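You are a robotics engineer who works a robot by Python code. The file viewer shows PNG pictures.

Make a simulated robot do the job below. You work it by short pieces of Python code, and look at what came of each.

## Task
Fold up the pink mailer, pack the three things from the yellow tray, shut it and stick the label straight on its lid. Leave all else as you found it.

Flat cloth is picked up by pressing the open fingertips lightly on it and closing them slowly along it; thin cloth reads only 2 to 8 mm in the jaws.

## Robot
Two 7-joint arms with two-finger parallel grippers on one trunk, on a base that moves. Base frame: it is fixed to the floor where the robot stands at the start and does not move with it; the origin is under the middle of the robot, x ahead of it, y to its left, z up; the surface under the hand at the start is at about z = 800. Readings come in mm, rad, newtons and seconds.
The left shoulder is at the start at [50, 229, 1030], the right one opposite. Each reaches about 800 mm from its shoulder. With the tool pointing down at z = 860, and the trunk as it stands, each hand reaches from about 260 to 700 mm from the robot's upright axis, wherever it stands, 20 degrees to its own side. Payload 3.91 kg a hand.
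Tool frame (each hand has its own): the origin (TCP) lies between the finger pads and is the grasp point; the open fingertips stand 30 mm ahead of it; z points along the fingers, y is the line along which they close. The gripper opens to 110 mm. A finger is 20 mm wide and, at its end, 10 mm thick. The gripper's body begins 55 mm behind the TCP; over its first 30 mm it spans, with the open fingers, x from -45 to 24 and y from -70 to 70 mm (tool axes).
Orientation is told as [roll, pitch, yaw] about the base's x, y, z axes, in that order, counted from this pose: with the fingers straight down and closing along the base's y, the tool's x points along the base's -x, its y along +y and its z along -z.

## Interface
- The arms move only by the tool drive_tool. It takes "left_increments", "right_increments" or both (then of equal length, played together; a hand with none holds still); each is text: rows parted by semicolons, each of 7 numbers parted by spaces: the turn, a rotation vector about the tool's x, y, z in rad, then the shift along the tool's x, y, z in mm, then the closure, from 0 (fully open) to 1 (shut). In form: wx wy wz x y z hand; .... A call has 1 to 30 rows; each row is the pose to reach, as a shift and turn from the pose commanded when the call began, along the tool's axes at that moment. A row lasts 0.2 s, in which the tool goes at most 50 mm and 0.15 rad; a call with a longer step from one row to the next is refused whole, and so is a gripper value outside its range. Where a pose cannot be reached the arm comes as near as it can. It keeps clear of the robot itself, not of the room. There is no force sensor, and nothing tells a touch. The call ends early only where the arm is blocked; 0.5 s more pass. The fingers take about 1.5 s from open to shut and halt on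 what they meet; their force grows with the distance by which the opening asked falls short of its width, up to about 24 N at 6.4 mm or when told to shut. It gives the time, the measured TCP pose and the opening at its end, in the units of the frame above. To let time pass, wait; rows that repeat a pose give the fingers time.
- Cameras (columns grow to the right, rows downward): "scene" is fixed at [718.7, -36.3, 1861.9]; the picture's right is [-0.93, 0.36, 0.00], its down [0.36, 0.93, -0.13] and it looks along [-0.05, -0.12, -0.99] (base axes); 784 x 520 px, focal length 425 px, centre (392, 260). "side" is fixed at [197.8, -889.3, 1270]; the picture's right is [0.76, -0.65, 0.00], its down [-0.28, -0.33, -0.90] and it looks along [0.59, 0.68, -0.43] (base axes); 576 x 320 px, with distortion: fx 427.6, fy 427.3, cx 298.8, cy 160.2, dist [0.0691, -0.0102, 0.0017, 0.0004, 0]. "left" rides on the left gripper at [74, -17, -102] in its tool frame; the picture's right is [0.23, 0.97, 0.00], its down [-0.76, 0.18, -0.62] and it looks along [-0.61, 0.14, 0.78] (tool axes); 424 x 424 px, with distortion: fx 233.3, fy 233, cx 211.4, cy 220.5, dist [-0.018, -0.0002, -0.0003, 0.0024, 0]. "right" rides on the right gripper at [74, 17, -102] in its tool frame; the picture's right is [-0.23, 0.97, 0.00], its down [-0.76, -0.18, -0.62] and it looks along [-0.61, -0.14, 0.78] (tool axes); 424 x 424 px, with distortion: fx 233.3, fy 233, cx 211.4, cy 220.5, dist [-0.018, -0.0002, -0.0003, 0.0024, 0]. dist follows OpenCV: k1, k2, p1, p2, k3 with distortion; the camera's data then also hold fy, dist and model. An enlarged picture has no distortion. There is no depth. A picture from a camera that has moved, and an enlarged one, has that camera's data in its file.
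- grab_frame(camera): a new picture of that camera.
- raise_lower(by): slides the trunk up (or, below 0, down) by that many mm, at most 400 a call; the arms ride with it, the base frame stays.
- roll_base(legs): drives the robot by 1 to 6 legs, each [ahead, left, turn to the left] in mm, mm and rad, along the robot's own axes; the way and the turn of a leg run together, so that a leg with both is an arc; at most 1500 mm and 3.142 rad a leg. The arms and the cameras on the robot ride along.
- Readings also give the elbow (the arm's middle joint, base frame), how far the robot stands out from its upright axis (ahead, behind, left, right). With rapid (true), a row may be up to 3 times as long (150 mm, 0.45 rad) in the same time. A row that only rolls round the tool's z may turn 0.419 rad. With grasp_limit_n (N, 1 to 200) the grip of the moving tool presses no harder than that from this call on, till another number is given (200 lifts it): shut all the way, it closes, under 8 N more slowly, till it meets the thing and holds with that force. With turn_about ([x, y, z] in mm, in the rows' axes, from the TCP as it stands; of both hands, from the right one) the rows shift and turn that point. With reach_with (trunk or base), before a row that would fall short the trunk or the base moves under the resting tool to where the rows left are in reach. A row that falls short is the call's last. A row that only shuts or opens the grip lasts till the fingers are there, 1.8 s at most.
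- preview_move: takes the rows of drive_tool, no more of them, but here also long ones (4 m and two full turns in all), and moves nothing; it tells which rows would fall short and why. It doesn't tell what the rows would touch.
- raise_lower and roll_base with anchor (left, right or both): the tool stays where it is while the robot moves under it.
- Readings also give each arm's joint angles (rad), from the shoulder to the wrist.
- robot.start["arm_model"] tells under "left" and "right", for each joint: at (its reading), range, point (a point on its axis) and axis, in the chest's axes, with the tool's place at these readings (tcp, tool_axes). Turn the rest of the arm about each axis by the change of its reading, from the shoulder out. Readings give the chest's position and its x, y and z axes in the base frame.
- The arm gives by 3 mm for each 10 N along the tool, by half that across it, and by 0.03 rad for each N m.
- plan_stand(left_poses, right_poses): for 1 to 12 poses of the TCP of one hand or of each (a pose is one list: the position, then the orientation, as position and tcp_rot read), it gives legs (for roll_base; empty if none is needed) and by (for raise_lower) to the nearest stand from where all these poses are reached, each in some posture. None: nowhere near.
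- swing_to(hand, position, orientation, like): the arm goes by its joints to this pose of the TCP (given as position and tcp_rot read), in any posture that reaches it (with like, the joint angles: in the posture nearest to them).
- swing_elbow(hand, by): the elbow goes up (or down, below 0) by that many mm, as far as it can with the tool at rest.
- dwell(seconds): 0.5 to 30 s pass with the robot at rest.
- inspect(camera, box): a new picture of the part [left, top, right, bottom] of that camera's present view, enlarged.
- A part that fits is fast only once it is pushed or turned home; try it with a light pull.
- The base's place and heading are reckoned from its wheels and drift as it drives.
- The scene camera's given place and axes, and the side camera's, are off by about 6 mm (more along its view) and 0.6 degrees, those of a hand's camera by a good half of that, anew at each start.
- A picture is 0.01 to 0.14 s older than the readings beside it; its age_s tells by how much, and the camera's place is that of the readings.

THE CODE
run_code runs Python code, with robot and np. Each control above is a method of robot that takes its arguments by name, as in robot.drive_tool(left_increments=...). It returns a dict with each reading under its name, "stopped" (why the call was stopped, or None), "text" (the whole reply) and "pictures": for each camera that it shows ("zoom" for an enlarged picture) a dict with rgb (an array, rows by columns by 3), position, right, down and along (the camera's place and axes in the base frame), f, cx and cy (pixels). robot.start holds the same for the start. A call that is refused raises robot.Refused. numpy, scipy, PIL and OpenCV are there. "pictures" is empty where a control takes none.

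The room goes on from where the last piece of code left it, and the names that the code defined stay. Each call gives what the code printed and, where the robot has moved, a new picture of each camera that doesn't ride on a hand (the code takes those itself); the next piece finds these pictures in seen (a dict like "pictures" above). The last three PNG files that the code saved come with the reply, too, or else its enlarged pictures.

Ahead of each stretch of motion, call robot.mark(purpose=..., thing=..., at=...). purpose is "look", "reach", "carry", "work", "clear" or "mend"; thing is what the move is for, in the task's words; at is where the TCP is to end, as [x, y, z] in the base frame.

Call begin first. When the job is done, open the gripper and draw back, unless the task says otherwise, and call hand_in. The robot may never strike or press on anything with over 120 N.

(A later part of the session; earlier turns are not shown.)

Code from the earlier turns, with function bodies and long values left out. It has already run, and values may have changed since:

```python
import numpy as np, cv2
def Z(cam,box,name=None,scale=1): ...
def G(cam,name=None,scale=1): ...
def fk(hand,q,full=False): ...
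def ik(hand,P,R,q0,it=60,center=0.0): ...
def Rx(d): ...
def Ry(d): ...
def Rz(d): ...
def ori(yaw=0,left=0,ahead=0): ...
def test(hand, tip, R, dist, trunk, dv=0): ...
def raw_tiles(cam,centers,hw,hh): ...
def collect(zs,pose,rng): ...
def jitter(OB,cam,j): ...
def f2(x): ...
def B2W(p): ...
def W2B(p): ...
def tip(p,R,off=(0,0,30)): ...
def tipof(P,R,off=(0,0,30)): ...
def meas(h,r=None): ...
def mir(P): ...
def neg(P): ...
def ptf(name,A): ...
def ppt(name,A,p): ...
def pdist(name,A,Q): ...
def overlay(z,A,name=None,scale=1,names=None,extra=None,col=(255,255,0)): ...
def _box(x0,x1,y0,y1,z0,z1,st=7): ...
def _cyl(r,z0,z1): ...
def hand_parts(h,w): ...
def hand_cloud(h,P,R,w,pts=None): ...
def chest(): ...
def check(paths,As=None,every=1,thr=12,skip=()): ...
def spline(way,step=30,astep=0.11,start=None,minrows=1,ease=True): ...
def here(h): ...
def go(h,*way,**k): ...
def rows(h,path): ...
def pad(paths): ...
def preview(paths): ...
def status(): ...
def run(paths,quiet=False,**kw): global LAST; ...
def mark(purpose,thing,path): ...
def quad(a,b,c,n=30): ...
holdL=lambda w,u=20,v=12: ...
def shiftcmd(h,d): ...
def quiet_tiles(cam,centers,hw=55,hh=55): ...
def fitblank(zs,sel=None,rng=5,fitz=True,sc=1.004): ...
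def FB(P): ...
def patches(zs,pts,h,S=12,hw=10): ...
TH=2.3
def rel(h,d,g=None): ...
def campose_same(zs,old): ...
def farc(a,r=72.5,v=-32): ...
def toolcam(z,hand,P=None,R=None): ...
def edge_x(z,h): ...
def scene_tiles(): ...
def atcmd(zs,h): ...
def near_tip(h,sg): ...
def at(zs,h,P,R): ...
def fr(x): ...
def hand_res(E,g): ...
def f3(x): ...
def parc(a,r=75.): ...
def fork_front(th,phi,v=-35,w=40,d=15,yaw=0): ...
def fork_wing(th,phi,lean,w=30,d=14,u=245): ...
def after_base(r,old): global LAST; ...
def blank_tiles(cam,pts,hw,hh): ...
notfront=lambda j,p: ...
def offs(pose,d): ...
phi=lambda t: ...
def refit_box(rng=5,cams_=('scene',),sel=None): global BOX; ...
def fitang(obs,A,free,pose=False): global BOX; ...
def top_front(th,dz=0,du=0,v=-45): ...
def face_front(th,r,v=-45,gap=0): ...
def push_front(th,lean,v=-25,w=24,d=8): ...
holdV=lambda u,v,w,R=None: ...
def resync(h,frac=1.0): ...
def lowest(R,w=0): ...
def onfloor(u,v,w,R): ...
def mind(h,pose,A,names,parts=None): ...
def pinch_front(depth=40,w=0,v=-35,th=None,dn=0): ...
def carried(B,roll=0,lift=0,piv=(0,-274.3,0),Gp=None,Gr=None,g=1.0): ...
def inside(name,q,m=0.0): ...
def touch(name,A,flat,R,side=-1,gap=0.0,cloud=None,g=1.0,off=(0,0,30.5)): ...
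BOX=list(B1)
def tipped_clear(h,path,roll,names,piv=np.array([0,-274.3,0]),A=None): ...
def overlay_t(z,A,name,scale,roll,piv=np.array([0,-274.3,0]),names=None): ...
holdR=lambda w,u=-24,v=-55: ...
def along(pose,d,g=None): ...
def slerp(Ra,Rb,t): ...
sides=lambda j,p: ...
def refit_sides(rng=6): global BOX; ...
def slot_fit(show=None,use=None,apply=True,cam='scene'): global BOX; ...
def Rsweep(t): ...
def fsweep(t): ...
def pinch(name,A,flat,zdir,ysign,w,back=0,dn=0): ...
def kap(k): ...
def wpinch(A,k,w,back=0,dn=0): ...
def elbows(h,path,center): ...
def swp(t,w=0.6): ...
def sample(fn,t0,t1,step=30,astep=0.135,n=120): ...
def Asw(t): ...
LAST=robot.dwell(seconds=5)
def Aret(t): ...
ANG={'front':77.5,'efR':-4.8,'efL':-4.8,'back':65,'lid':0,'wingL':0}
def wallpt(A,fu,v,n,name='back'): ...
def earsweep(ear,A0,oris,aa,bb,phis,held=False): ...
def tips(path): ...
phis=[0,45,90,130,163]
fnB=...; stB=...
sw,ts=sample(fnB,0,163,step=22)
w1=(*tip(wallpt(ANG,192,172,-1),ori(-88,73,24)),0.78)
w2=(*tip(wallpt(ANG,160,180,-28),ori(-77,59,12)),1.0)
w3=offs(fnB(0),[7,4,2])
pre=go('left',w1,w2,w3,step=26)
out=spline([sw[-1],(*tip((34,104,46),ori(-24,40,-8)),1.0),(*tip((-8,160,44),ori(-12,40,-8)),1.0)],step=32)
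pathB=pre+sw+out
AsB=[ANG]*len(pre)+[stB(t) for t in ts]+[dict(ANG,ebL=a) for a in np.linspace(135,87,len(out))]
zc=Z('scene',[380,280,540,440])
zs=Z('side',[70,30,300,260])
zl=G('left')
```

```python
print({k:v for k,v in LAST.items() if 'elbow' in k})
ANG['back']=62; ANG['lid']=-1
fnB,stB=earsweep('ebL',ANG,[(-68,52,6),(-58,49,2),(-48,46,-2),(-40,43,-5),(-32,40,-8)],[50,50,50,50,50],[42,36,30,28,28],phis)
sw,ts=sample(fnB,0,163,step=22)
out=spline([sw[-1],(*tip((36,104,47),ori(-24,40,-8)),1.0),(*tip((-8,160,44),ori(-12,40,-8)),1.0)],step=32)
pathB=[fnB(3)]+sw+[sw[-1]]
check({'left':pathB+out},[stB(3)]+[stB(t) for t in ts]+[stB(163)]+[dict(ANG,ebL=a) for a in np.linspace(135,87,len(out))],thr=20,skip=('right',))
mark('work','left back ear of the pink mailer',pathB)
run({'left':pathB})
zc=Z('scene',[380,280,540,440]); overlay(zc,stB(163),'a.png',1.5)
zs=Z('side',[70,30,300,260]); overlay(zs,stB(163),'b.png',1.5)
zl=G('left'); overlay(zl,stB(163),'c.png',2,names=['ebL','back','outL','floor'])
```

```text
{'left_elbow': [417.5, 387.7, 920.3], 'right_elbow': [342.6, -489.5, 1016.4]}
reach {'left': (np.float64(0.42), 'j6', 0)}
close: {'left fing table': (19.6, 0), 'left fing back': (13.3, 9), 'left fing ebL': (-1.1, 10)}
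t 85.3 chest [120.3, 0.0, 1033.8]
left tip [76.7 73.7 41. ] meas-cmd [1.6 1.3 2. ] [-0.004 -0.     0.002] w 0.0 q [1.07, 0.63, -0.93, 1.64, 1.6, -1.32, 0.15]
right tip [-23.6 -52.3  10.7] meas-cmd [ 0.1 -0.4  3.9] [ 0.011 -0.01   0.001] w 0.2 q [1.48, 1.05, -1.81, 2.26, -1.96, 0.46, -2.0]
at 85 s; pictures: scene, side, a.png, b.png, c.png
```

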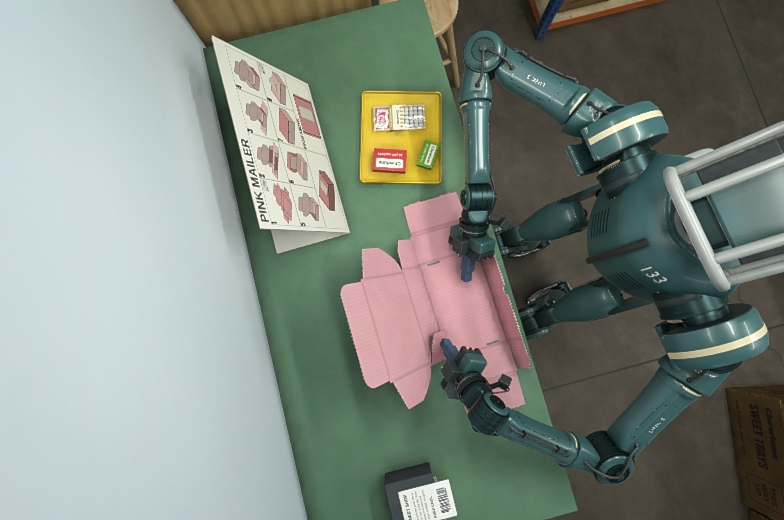

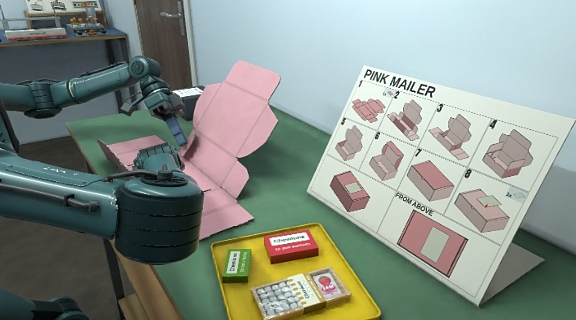

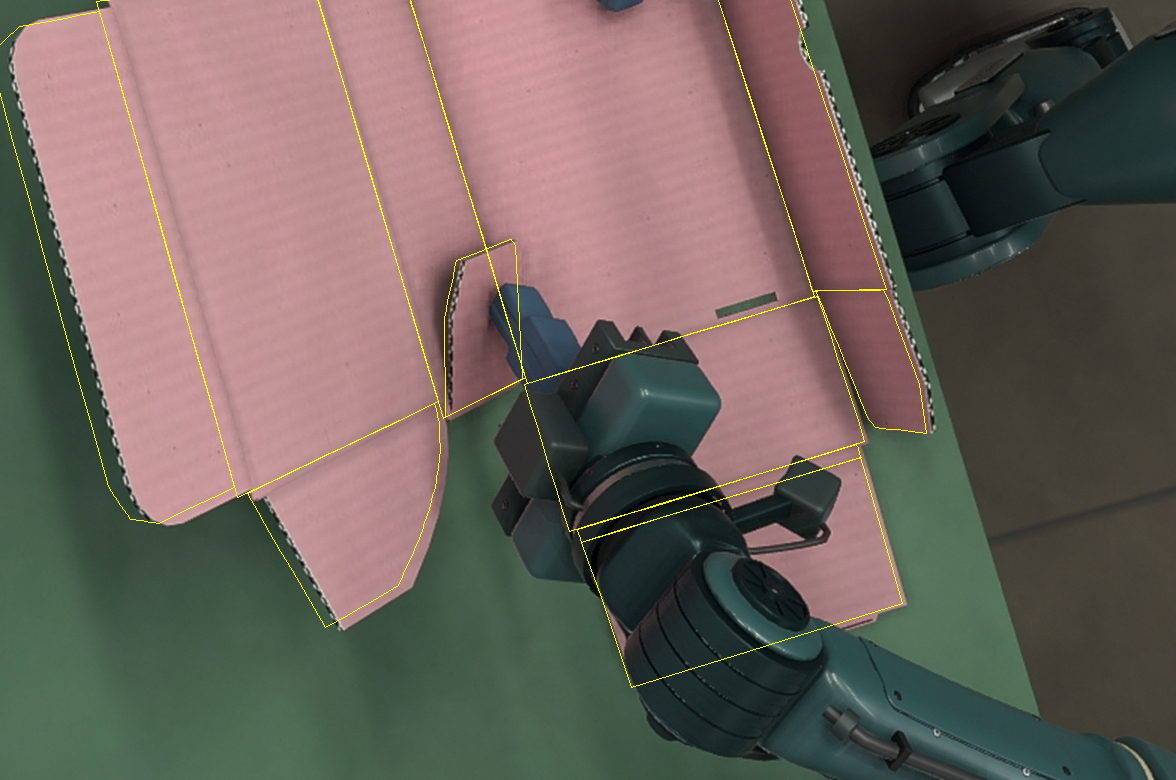

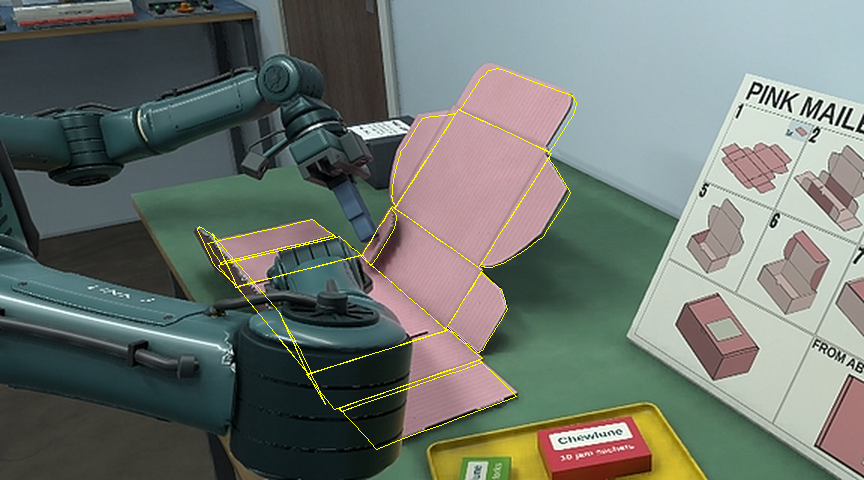

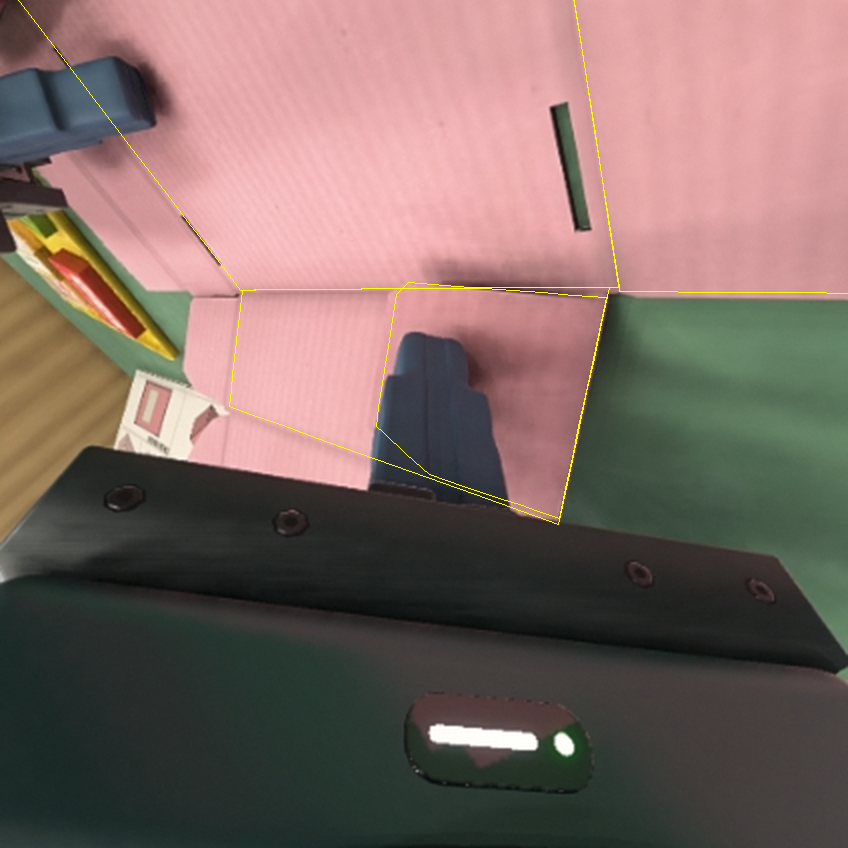

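```python
ANG['ebL']=86
fnF,stF=earsweep('efL',ANG,[(-4,38,-10),(0,37,-8),(2,36,-4),(3,35,0),(4,34,2)],[50,50,50,50,50],[32,30,27,26,26],[-5,45,90,130,163])
swF,tsF=sample(fnF,-5,163,step=22)
preF=go('left',(*tip((36,104,47),ori(-26,40,-8)),1.0),(*tip((-20,178,42),ori(-16,40,-8)),1.0),(*tip((-72,210,35),ori(-10,40,-9)),1.0),(*tip((-104,196,31),ori(-6,39,-10)),1.0),offs(fnF(-5),[-3,2,0]),step=36)
tips(preF); tips(swF)
AsF=[dict(ANG,ebL=max(86,150-25*i)) for i in range(len(preF))]+[stF(t) for t in tsF]
check({'left':preF},AsF[:len(preF)],thr=20,skip=('right',))
check({'left':preF+swF},AsF,thr=25,skip=('right',))
elbows('left',preF+swF,0)
print(preview({'left':preF+swF}))
```

```text
[[56, 86, 44], [35, 105, 47], [16, 130, 46], [-3, 159, 44], [-26, 184, 41], [-55, 206, 37], [-85, 207, 34], [-104, 193, 31], [-104, 168, 29]]
[[-81, 169, 32], [-62, 165, 35], [-46, 155, 36], [-36, 139, 38], [-33, 120, 40], [-37, 101, 41], [-49, 84, 40], [-64, 72, 35]]
reach {'left': (np.float64(0.19), 'j4', 8)}
close: {'left fing ebL': (7.1, 0), 'left fing efL': (2.6, 8)}
reach {'left': (np.float64(0.19), 'j4', 8)}
close: {'left fing table': (21.1, 8), 'left fing front': (11.6, 16), 'left fing back': (24.3, 0), 'left fing ebL': (7.1, 0), 'left fing efL': (0.1, 9), 'left fing outL': (24.1, 9)}
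0 [[390, 416, 920], [348, 459, 926], [290, 502, 946], [224, 532, 991], [235, 527, 978], [277, 508, 949], [322, 479, 931], [356, 452, 923], [367, 440, 918]] [ 0.98  0.8  -0.93  2.11  1.62 -1.42  1.17]
every row is in reach
None
at 85 s; pictures: scene, side
```

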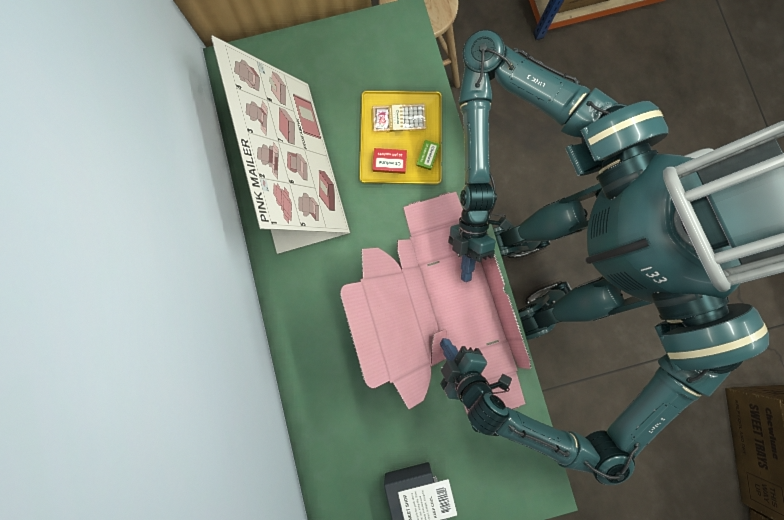

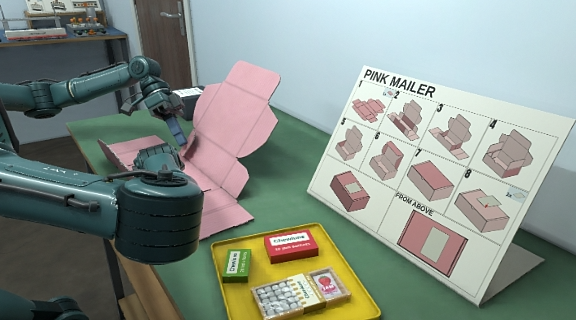

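```python
preF=go('left',(*tip((36,104,47),ori(-26,40,-8)),1.0),(*tip((-20,180,42),ori(-16,40,-8)),1.0),(*tip((-72,215,35),ori(-10,40,-9)),1.0),(*tip((-108,202,31),ori(-6,39,-10)),1.0),offs(fnF(-5),[-4,2,0]),step=36)
mark('reach','left front ear of the pink mailer',preF)
run({'left':preF})
zc=Z('scene',[380,280,540,440]); overlay(zc,ANG,'a.png',1.5)
zs=Z('side',[70,80,230,220]); overlay(zs,ANG,'b.png',1.5)
```

```text
t 87.7 chest [120.2, 0.0, 1033.5]
left tip [-104.3  166.6   30.1] meas-cmd [ 0.3 -1.   0.9] [-0.003  0.003  0.005] w 0.0 q [0.7, 1.35, -0.77, 2.33, 1.78, -1.06, 0.62]
right tip [-23.5 -52.2  10.7] meas-cmd [ 0.2 -0.2  3.9] [ 0.011 -0.01   0.001] w 0.2 q [1.48, 1.05, -1.81, 2.26, -1.96, 0.46, -2.0]
at 88 s; pictures: scene, side, a.png, b.png
```

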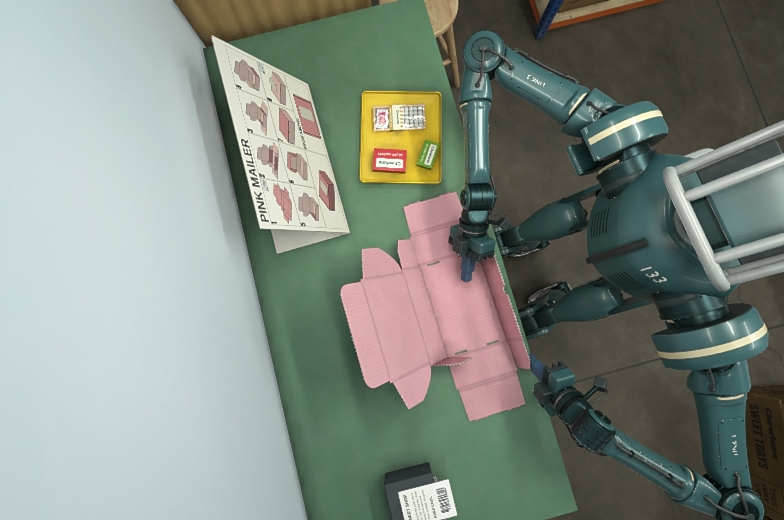

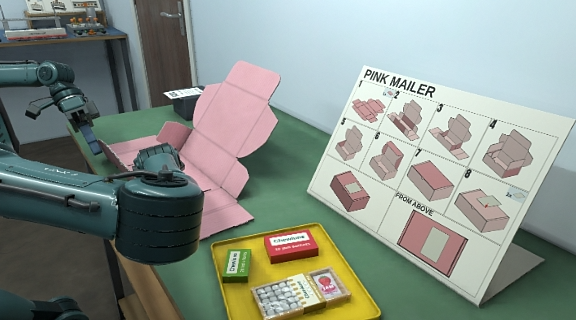

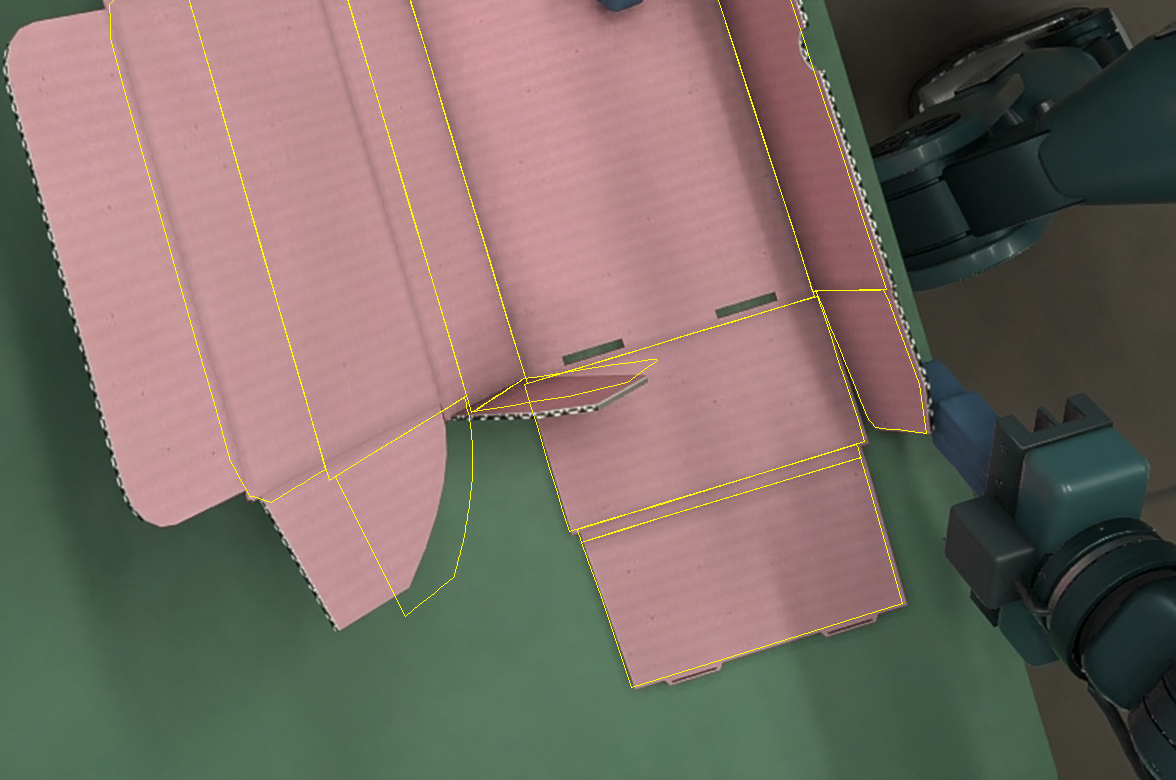

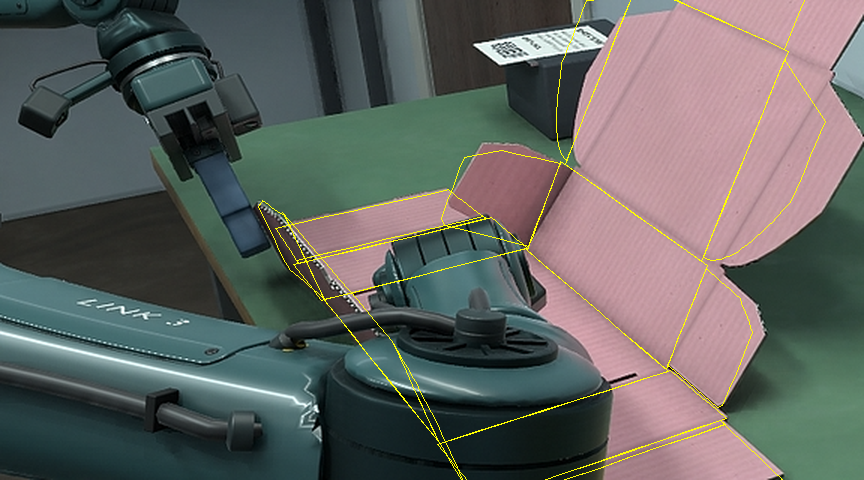

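```python
obs=[(zc,(647/1.5,379/1.5),'ebL',(81,188.8)),(zc,(598/1.5,408/1.5),'ebL',(145.5,163.8)),
     (zs,(483/1.5,143/1.5),'ebL',(132.5,188.8)),(zc,(339/1.5,629/1.5),'wingL',(269.3,174.3)),(zc,(409/1.5,588/1.5),'wingL',(216,174.3))]
A=fitang(obs[1:],ANG,['back','ebL','wingL'])
overlay(zc,A,'a.png',1.5); overlay(zs,A,'b.png',1.5)
```

```text
{'back': np.float64(60.4), 'ebL': np.float64(78.8), 'wingL': np.float64(-18.7)}  res px [-21.6   1.8 -12.6   6.    6.6  -7.8  -3.9  -6.9]
at 88 s; pictures: a.png, b.png
```

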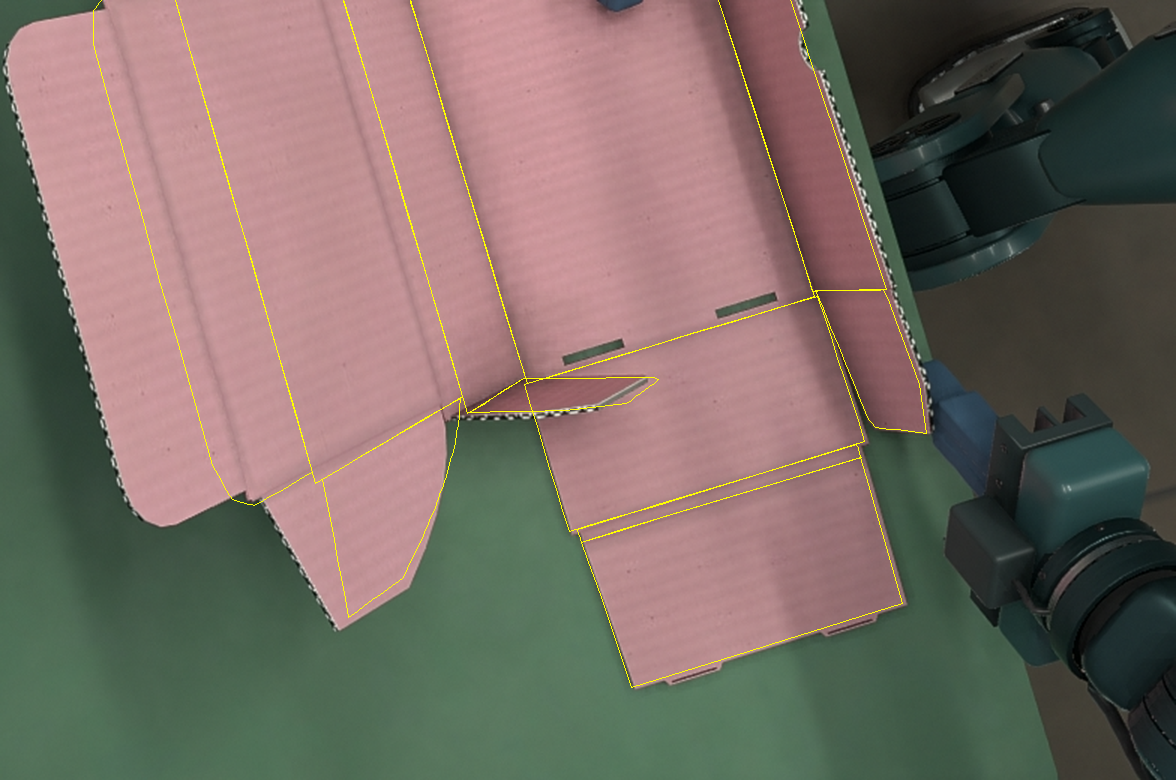

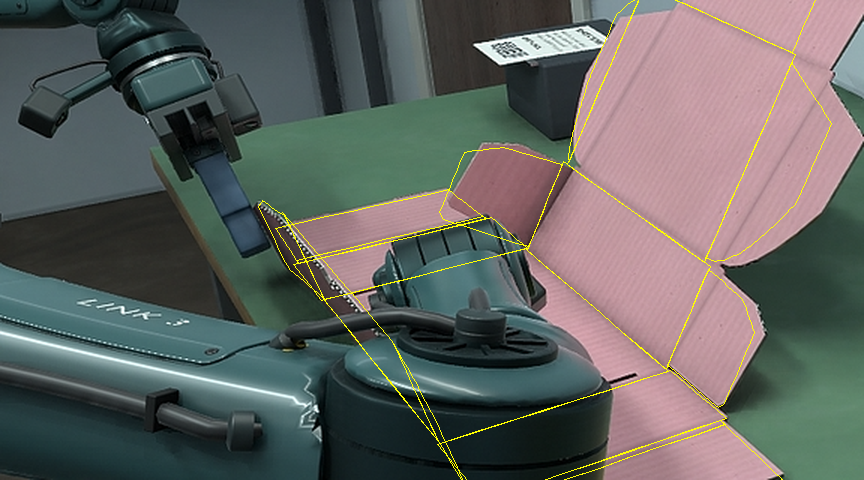

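```python
obs=[(zc,(647/1.5,379/1.5),'ebL',(82,187.8)),(zc,(598/1.5,408/1.5),'ebL',(132.5,188.8)),
     (zs,(483/1.5,143/1.5),'ebL',(132.5,188.8)),(zc,(339/1.5,629/1.5),'wingL',(269.3,174.3)),(zc,(409/1.5,588/1.5),'wingL',(216,174.3)),(zc,(262/1.5,500/1.5),'wingL',(293,108.8))]
A=fitang(obs,ANG,['back','ebL','wingL','lid'])
overlay(zc,A,'a.png',1.5); overlay(zs,A,'b.png',1.5)
```

```text
{'back': np.float64(51.1), 'ebL': np.float64(81.0), 'wingL': np.float64(0.8), 'lid': np.float64(0.0)}  res px [-0.5  0.3  0.  -0.2 -0.4  0.4  0.2 -1.7 -0.8 -2.5 -1.1 -5.8]
at 88 s; pictures: a.png, b.png
```

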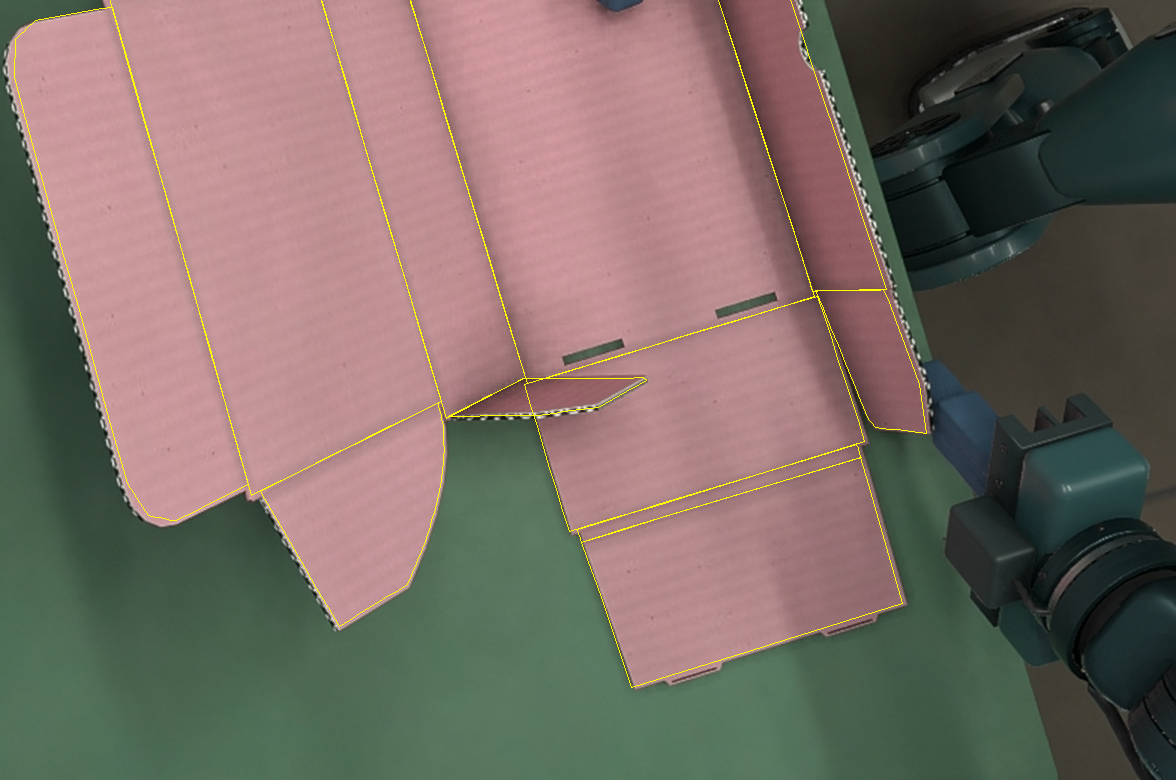

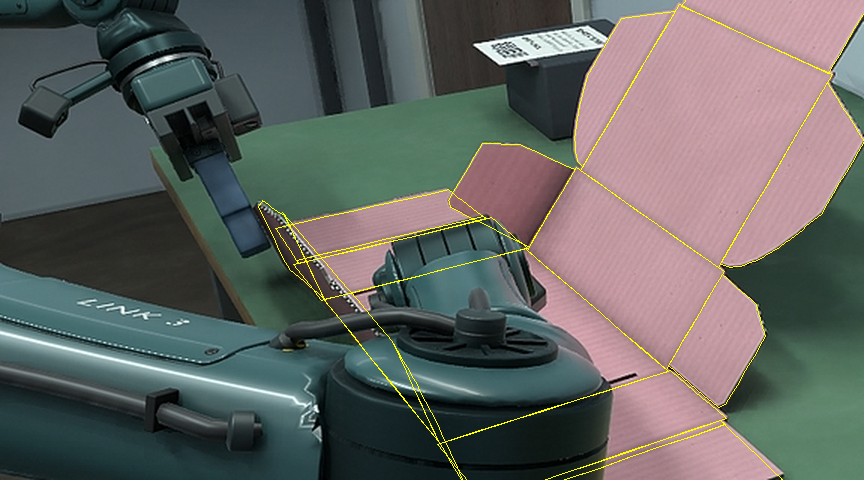

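```python
ANG.update(back=51.1,ebL=81,lid=0,wingL=0.8)
fnF,stF=earsweep('efL',ANG,[(-4,38,-10),(0,37,-8),(2,35,-3),(3,32,3),(4,30,6)],[50,50,51,52,52],[30,24,17,14,14],[-5,45,90,130,165])
swF,tsF=sample(fnF,-5,165,step=22)
tips(swF); print(stF(165))
pathF=swF+[swF[-1]]
check({'left':pathF},[stF(t) for t in tsF]+[stF(165)],thr=25,skip=('right',))
mark('work','left front ear of the pink mailer',pathF)
run({'left':pathF})
zc=Z('scene',[380,280,540,440]); overlay(zc,stF(165),'a.png',1.5)
zs=Z('side',[70,80,230,220]); overlay(zs,stF(165),'b.png',1.5)
zl=G('left'); overlay(zl,stF(165),'c.png',2,names=['efL','front','floor'])
```

```text
[[-80, 169, 29], [-61, 165, 29], [-44, 154, 30], [-33, 138, 30], [-29, 119, 29], [-31, 99, 29], [-42, 82, 27], [-58, 69, 22]]
{'front': np.float64(71.48488267175142), 'efR': -4.8, 'efL': 165, 'back': 51.1, 'lid': 0, 'wingL': 0.8, 'ebL': 81}
reach {'left': (np.float64(0.28), 'j4', 0)}
close: {'left fing table': (16.0, 7), 'left fing floor': (13.7, 7), 'left fing front': (10.8, 7), 'left fing efL': (0.1, 0), 'left fing outL': (19.7, 1)}
t 90.0 chest [120.4, 0.0, 1033.5]
left tip [-57.6  69.4  22.7] meas-cmd [ 0.5 -0.1  0.4] [-0.001 -0.001  0.005] w 0.0 q [1.03, 0.73, -0.99, 2.03, 1.61, -1.49, 1.2]
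right tip [-21.7 -52.2  10.7] meas-cmd [ 1.9 -0.2  3.9] [ 0.011 -0.012  0.001] w 0.2 q [1.48, 1.05, -1.81, 2.26, -1.96, 0.46, -1.99]
at 90 s; pictures: scene, side, a.png, b.png, c.png
```

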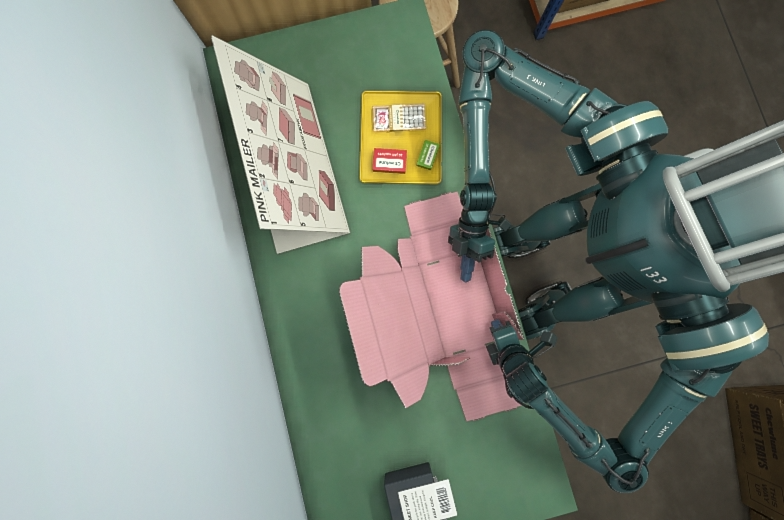

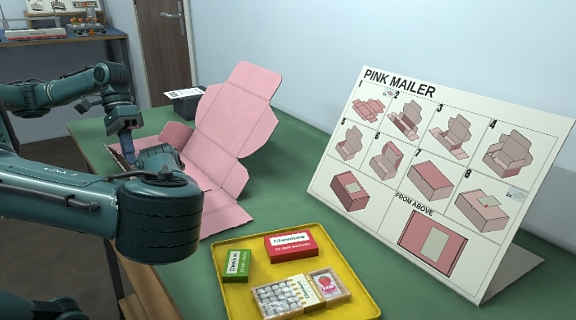

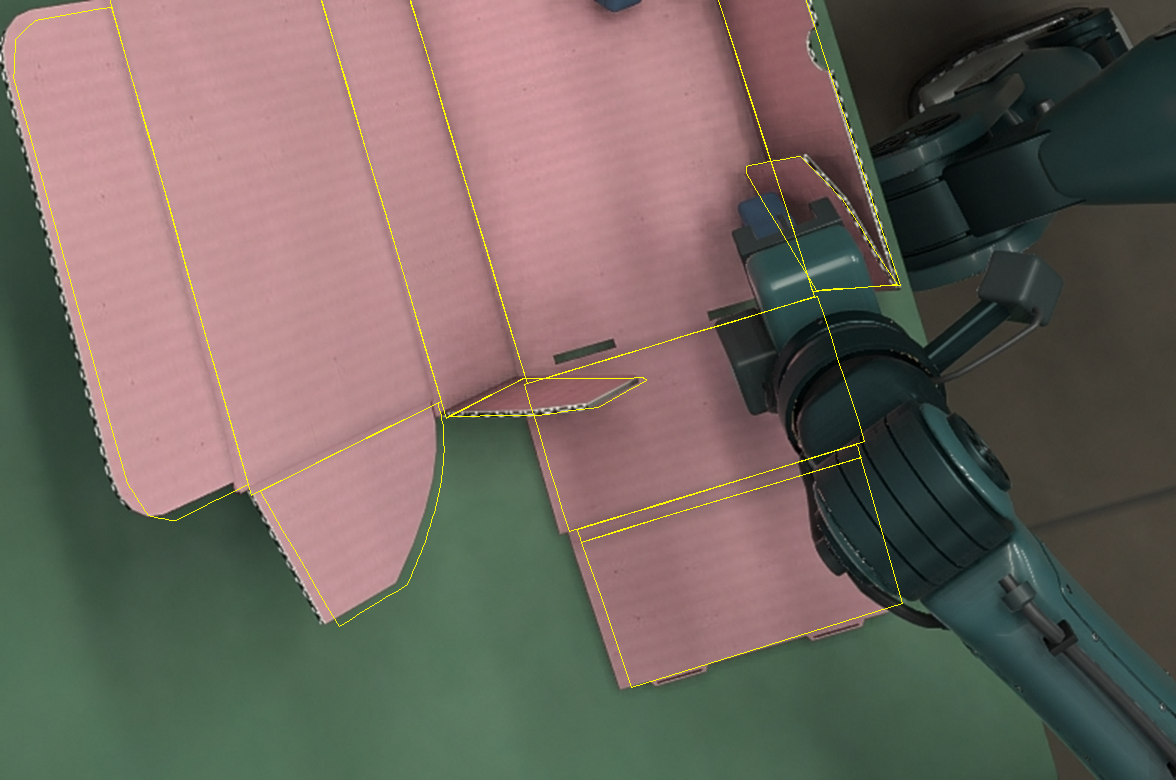

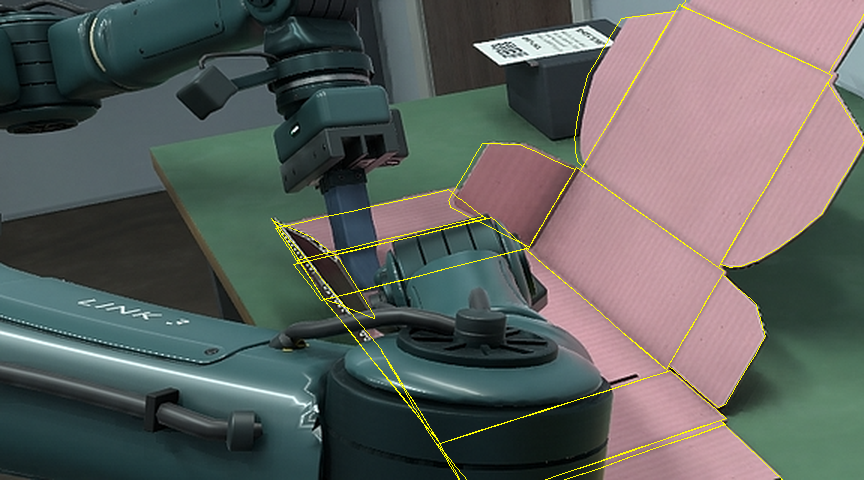

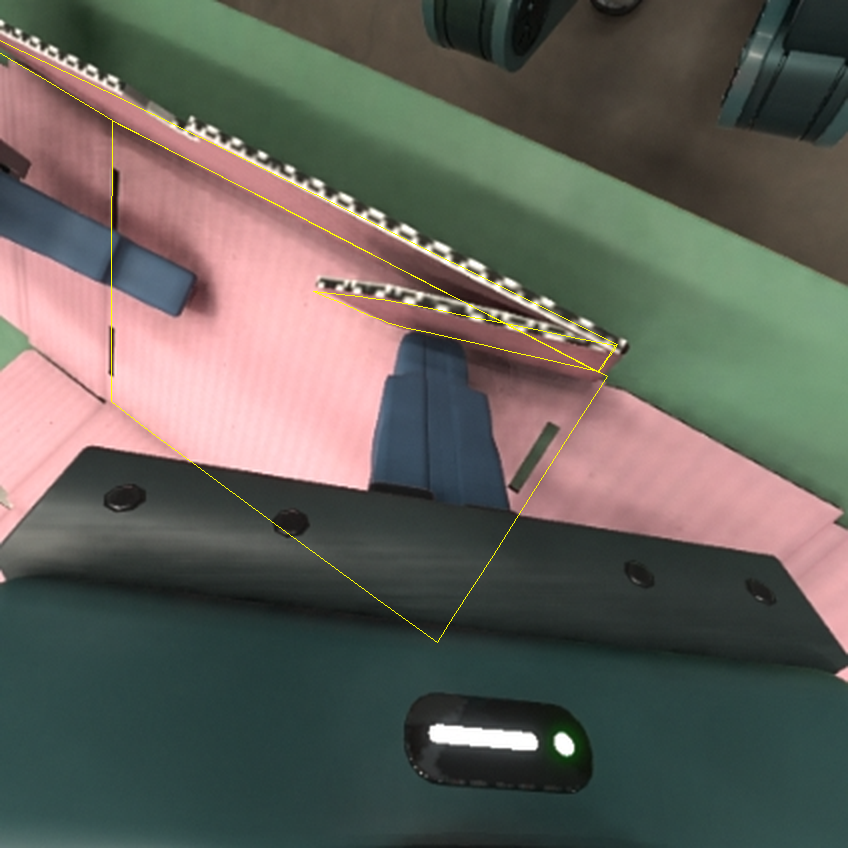

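```python
slot_fit(use=[0,1])
ANG.update(front=70,efL=82)
def earhold(th,thF=86.5,a=52,lean=12,w=0.0,dz=0.0,s=1):
    """pinch on the back ear, fixed to the wall; at wall angle thF its tips stand on the floor"""
    R=ori(0,0,-lean); P,Rw,_=onfloor(76-a,s*116.8,TH+dz,R)
    p=W2B(P); piv=np.array([76,0,TH/2]); Q=Ry(thF-th)
    return (B2W(Q@(p-piv)+piv),Rz(BOX[2])@Q@R,1-w/110)
print(ptf('back',ANG)[1], ppt('back',ANG,(76,0)), ppt('back',dict(ANG,back=90),(150.6,0)))
g0=earhold(51.1,w=34); tips([g0,earhold(86.5)])
Rg0=Rz(-BOX[2])@g0[1]; print(Rg0.round(2))
up=go('left',(*tip((-32,84,42),ori(3,24,8)),1.0),(*tip((4,108,74),ori(1,12,14)),0.85),(*tip((24,121,66),ori(0,2,20)),1-36/110),offs(g0,[0,4,0]),step=26)
tips(up)
As=[dict(ANG,efL=max(82,140-22*i)) for i in range(len(up))]
for i in range(len(up)): print(i,{n:round(mind('left',up[i],As[i],[n]),1) for n in ('efL','ebL','front','wingL','lid','back')})
pull,tp_=sample(lambda t:earhold(t),51.1,86.5)
check({'left':up+pull},As+[dict(ANG,back=t,ebL=90) for t in tp_],thr=25,skip=('right',))
elbows('left',up+pull,0)
preview({'left':up+pull})
```

```text
slots 2 [549.1  -7.7] -5.12 res [[-0.0, -0.1], [0.0, 0.1]]
[ 28.275   0.    -57.996] [76.    0.    1.15] [76.    0.   75.75]
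[[36, 117, 34], [24, 117, 5]]
[[-0.92 -0.   -0.4 ]
 [-0.    1.    0.  ]
 [ 0.4   0.   -0.92]]
[[-47, 76, 31], [-32, 84, 42], [-15, 95, 59], [1, 106, 73], [13, 114, 72], [22, 120, 67], [30, 122, 54], [36, 121, 34]]
0 {'efL': np.float64(-1.1), 'ebL': np.float64(44.9), 'front': np.float64(24.5), 'wingL': np.float64(125.2), 'lid': np.float64(124.5), 'back': np.float64(115.8)}
1 {'efL': np.float64(-1.1), 'ebL': np.float64(40.1), 'front': np.float64(43.4), 'wingL': np.float64(114.0), 'lid': np.float64(114.6), 'back': np.float64(104.0)}
2 {'efL': np.float64(-1.1), 'ebL': np.float64(34.7), 'front': np.float64(65.0), 'wingL': np.float64(105.3), 'lid': np.float64(108.7), 'back': np.float64(96.3)}
3 {'efL': np.float64(14.5), 'ebL': np.float64(21.5), 'front': np.float64(85.5), 'wingL': np.float64(97.9), 'lid': np.float64(101.5), 'back': np.float64(92.3)}
4 {'efL': np.float64(26.4), 'ebL': np.float64(11.5), 'front': np.float64(98.3), 'wingL': np.float64(84.0), 'lid': np.float64(86.3), 'back': np.float64(83.2)}
5 {'efL': np.float64(35.9), 'ebL': np.float64(8.5), 'front': np.float64(106.8), 'wingL': np.float64(69.2), 'lid': np.float64(70.3), 'back': np.float64(72.8)}
6 {'efL': np.float64(39.7), 'ebL': np.float64(9.9), 'front': np.float64(109.6), 'wingL': np.float64(51.7), 'lid': np.float64(52.4), 'back': np.float64(58.6)}
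7 {'efL': np.float64(38.9), 'ebL': np.float64(8.6), 'front': np.float64(107.9), 'wingL': np.float64(31.8), 'lid': np.float64(32.3), 'back': np.float64(41.4)}
reach {'left': (np.float64(0.0), 'j6', 5)}
close: {'left fing table': (2.8, 12), 'left fing floor': (0.5, 12), 'left fing front': (24.5, 0), 'left fing ebL': (-1.1, 12), 'left fing efL': (-1.1, 2), 'left fing outL': (0.5, 12), 'left body ebL': (7.6, 8), 'left body efL': (11.2, 12)}
0 [[395, 415, 926], [427, 386, 957], [453, 348, 987], [466, 320, 1005], [462, 328, 995], [447, 363, 990], [431, 389, 982]] [ 1.36  0.61 -1.37  1.9   1.24 -1.63  1.17]
every row is in reach
at 90 s; pictures: scene, side, 474_zoom.png, 476_zoom.png
```

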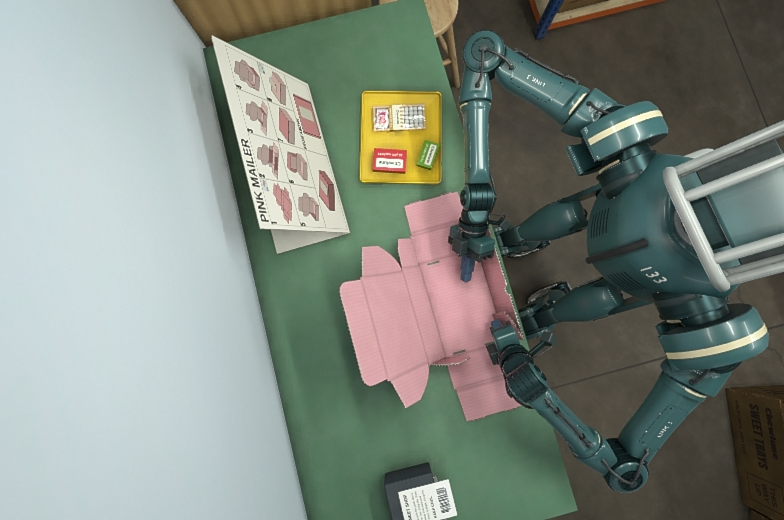

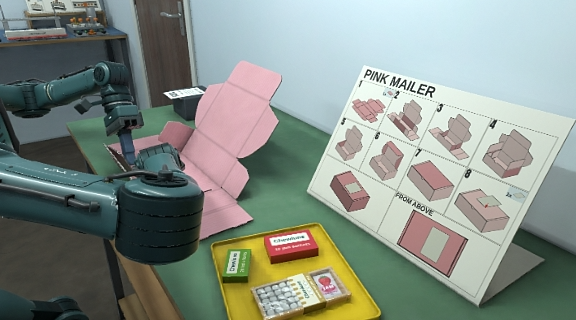

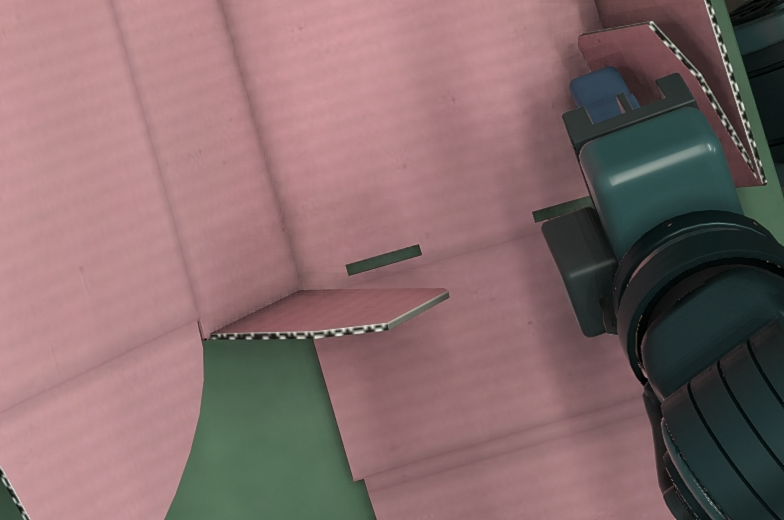

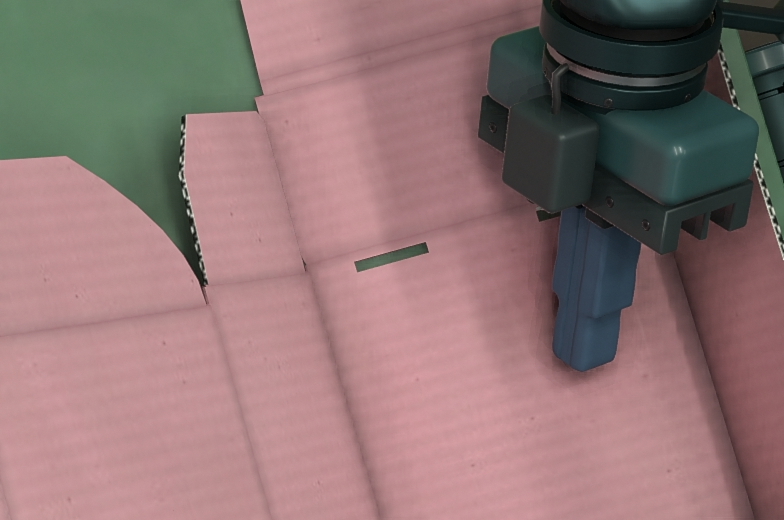

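```python
EH=dict(lean=14,a=51)
g0=earhold(51.1,w=34,**EH)
up=go('left',(*tip((-32,84,42),ori(3,23,7)),1.0),(*tip((5,108,72),ori(1,11,12)),0.85),(*tip((25,121,63),ori(0,2,18)),1-36/110),offs(g0,[0,4,0]),step=28)
mark('reach','left back ear of the pink mailer',up)
run({'left':up})
zc=Z('scene',[380,280,540,440]); overlay(zc,ANG,'a.png',1.5)
zs=Z('side',[70,80,230,220]); overlay(zs,ANG,'b.png',1.5)
zl=G('left'); overlay(zl,ANG,'c.png',2,names=['efL','ebL','back','floor'])
```

```text
t 92.2 chest [120.4, -0.4, 1034.4]
left tip [ 37.  119.3  34.9] meas-cmd [ 0.5 -1.3  0.8] [-0.005  0.004  0.004] w 34.2 q [1.56, 0.36, -1.54, 1.23, 1.83, -1.85, 0.83]
right tip [-22.6 -51.9  10.7] meas-cmd [ 1.9 -0.1  3.9] [ 0.011 -0.014  0.001] w 0.2 q [1.48, 1.05, -1.81, 2.26, -1.97, 0.45, -1.99]
at 92 s; pictures: scene, side, a.png, b.png, c.png
```

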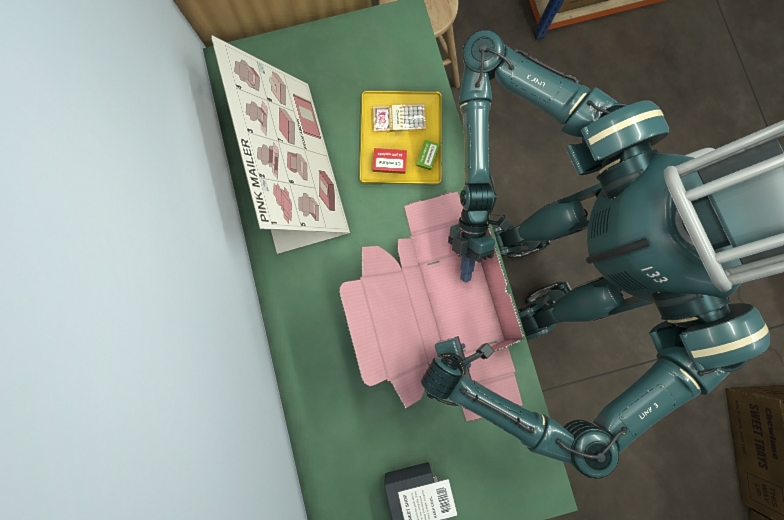

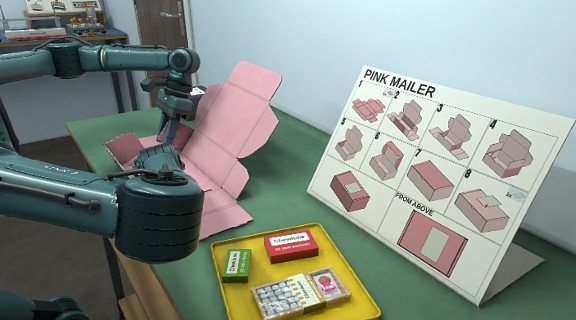

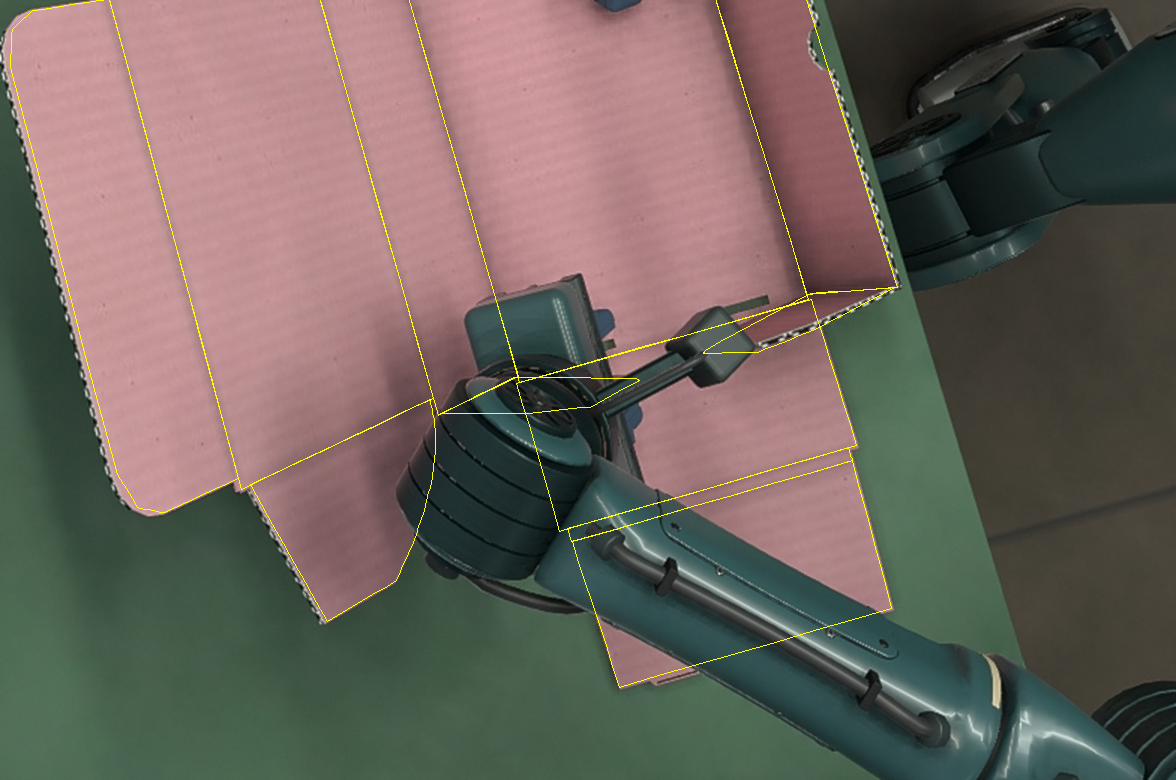

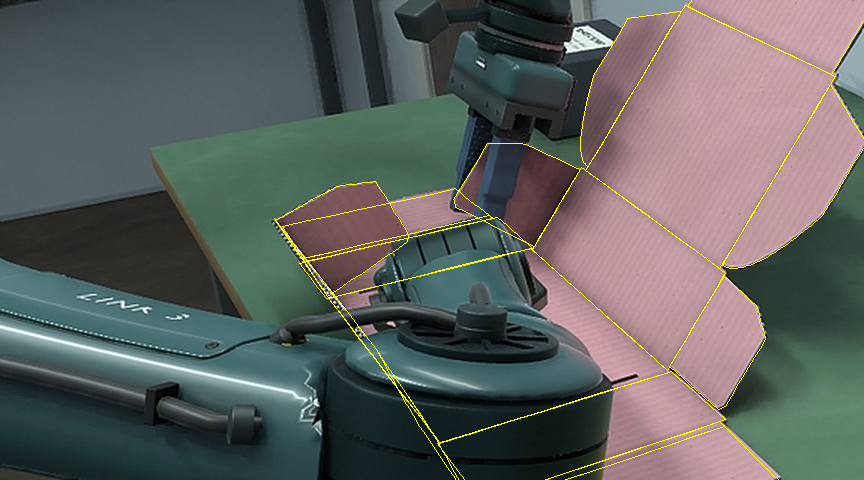

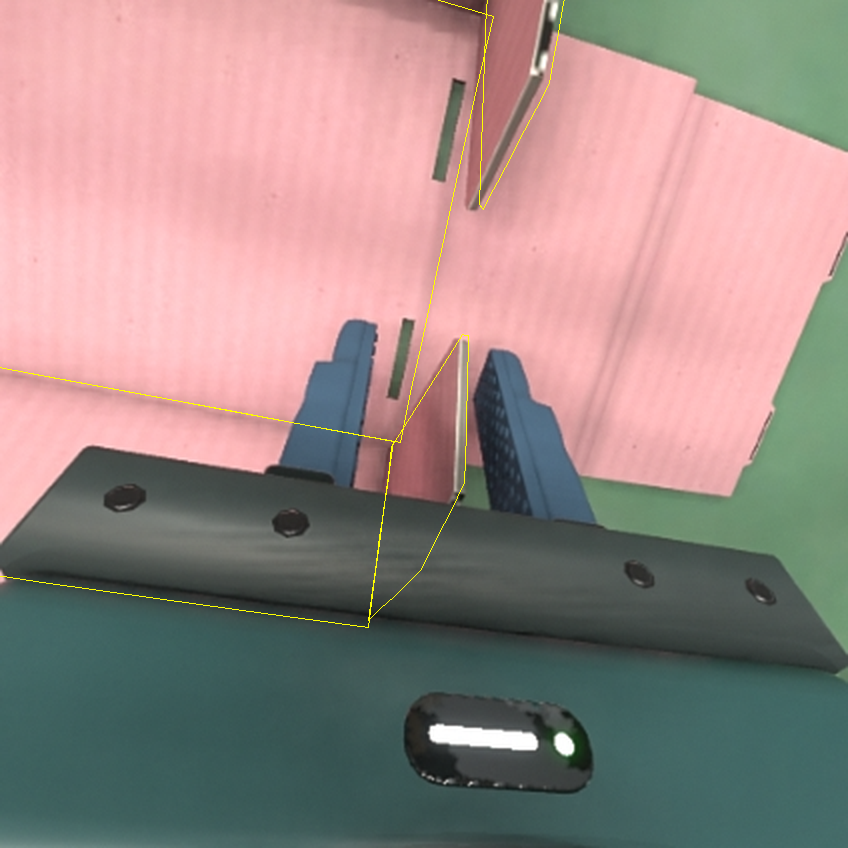

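```python
ANG['efL']=84
dv=[0,0.8,0]
c1=offs(earhold(51.1,w=14,**EH),[0,2,0]); c2=offs(earhold(51.1,w=0,**EH),dv)
pull,tp_=sample(lambda t:offs(earhold(t,**EH),dv),51.1,86.5,astep=0.12)
press=[offs(pull[-1],[0,0,-4]),offs(pull[-1],[0,0,-7])]
path=[c1,c2,c2,c2]+pull+press
mark('work','back wall of the pink mailer, by its left ear',path)
run({'left':path})
ANG.update(back=87,ebL=90)
zc=Z('scene',[350,170,560,440]); overlay(zc,ANG,'a.png',1.5)
zs=Z('side',[70,30,300,260]); overlay(zs,ANG,'b.png',1.5)
zl=G('left'); overlay(zl,ANG,'c.png',2,names=['efL','ebL','back','floor'])
```

```text
t 94.7 chest [120.1, 0.3, 1036.4]
left tip [ 25.8 116.4   6.1] meas-cmd [ 0.7 -1.2  7.9] [-0.003 -0.006  0.001] w 2.5 q [1.55, 0.63, -1.61, 1.93, 1.31, -1.44, 1.24]
right tip [-22.6 -51.8  11. ] meas-cmd [1.9 0.  4.1] [ 0.011 -0.016 -0.001] w 0.2 q [1.47, 1.04, -1.81, 2.26, -1.97, 0.45, -1.99]
at 95 s; pictures: scene, side, a.png, b.png, c.png
```

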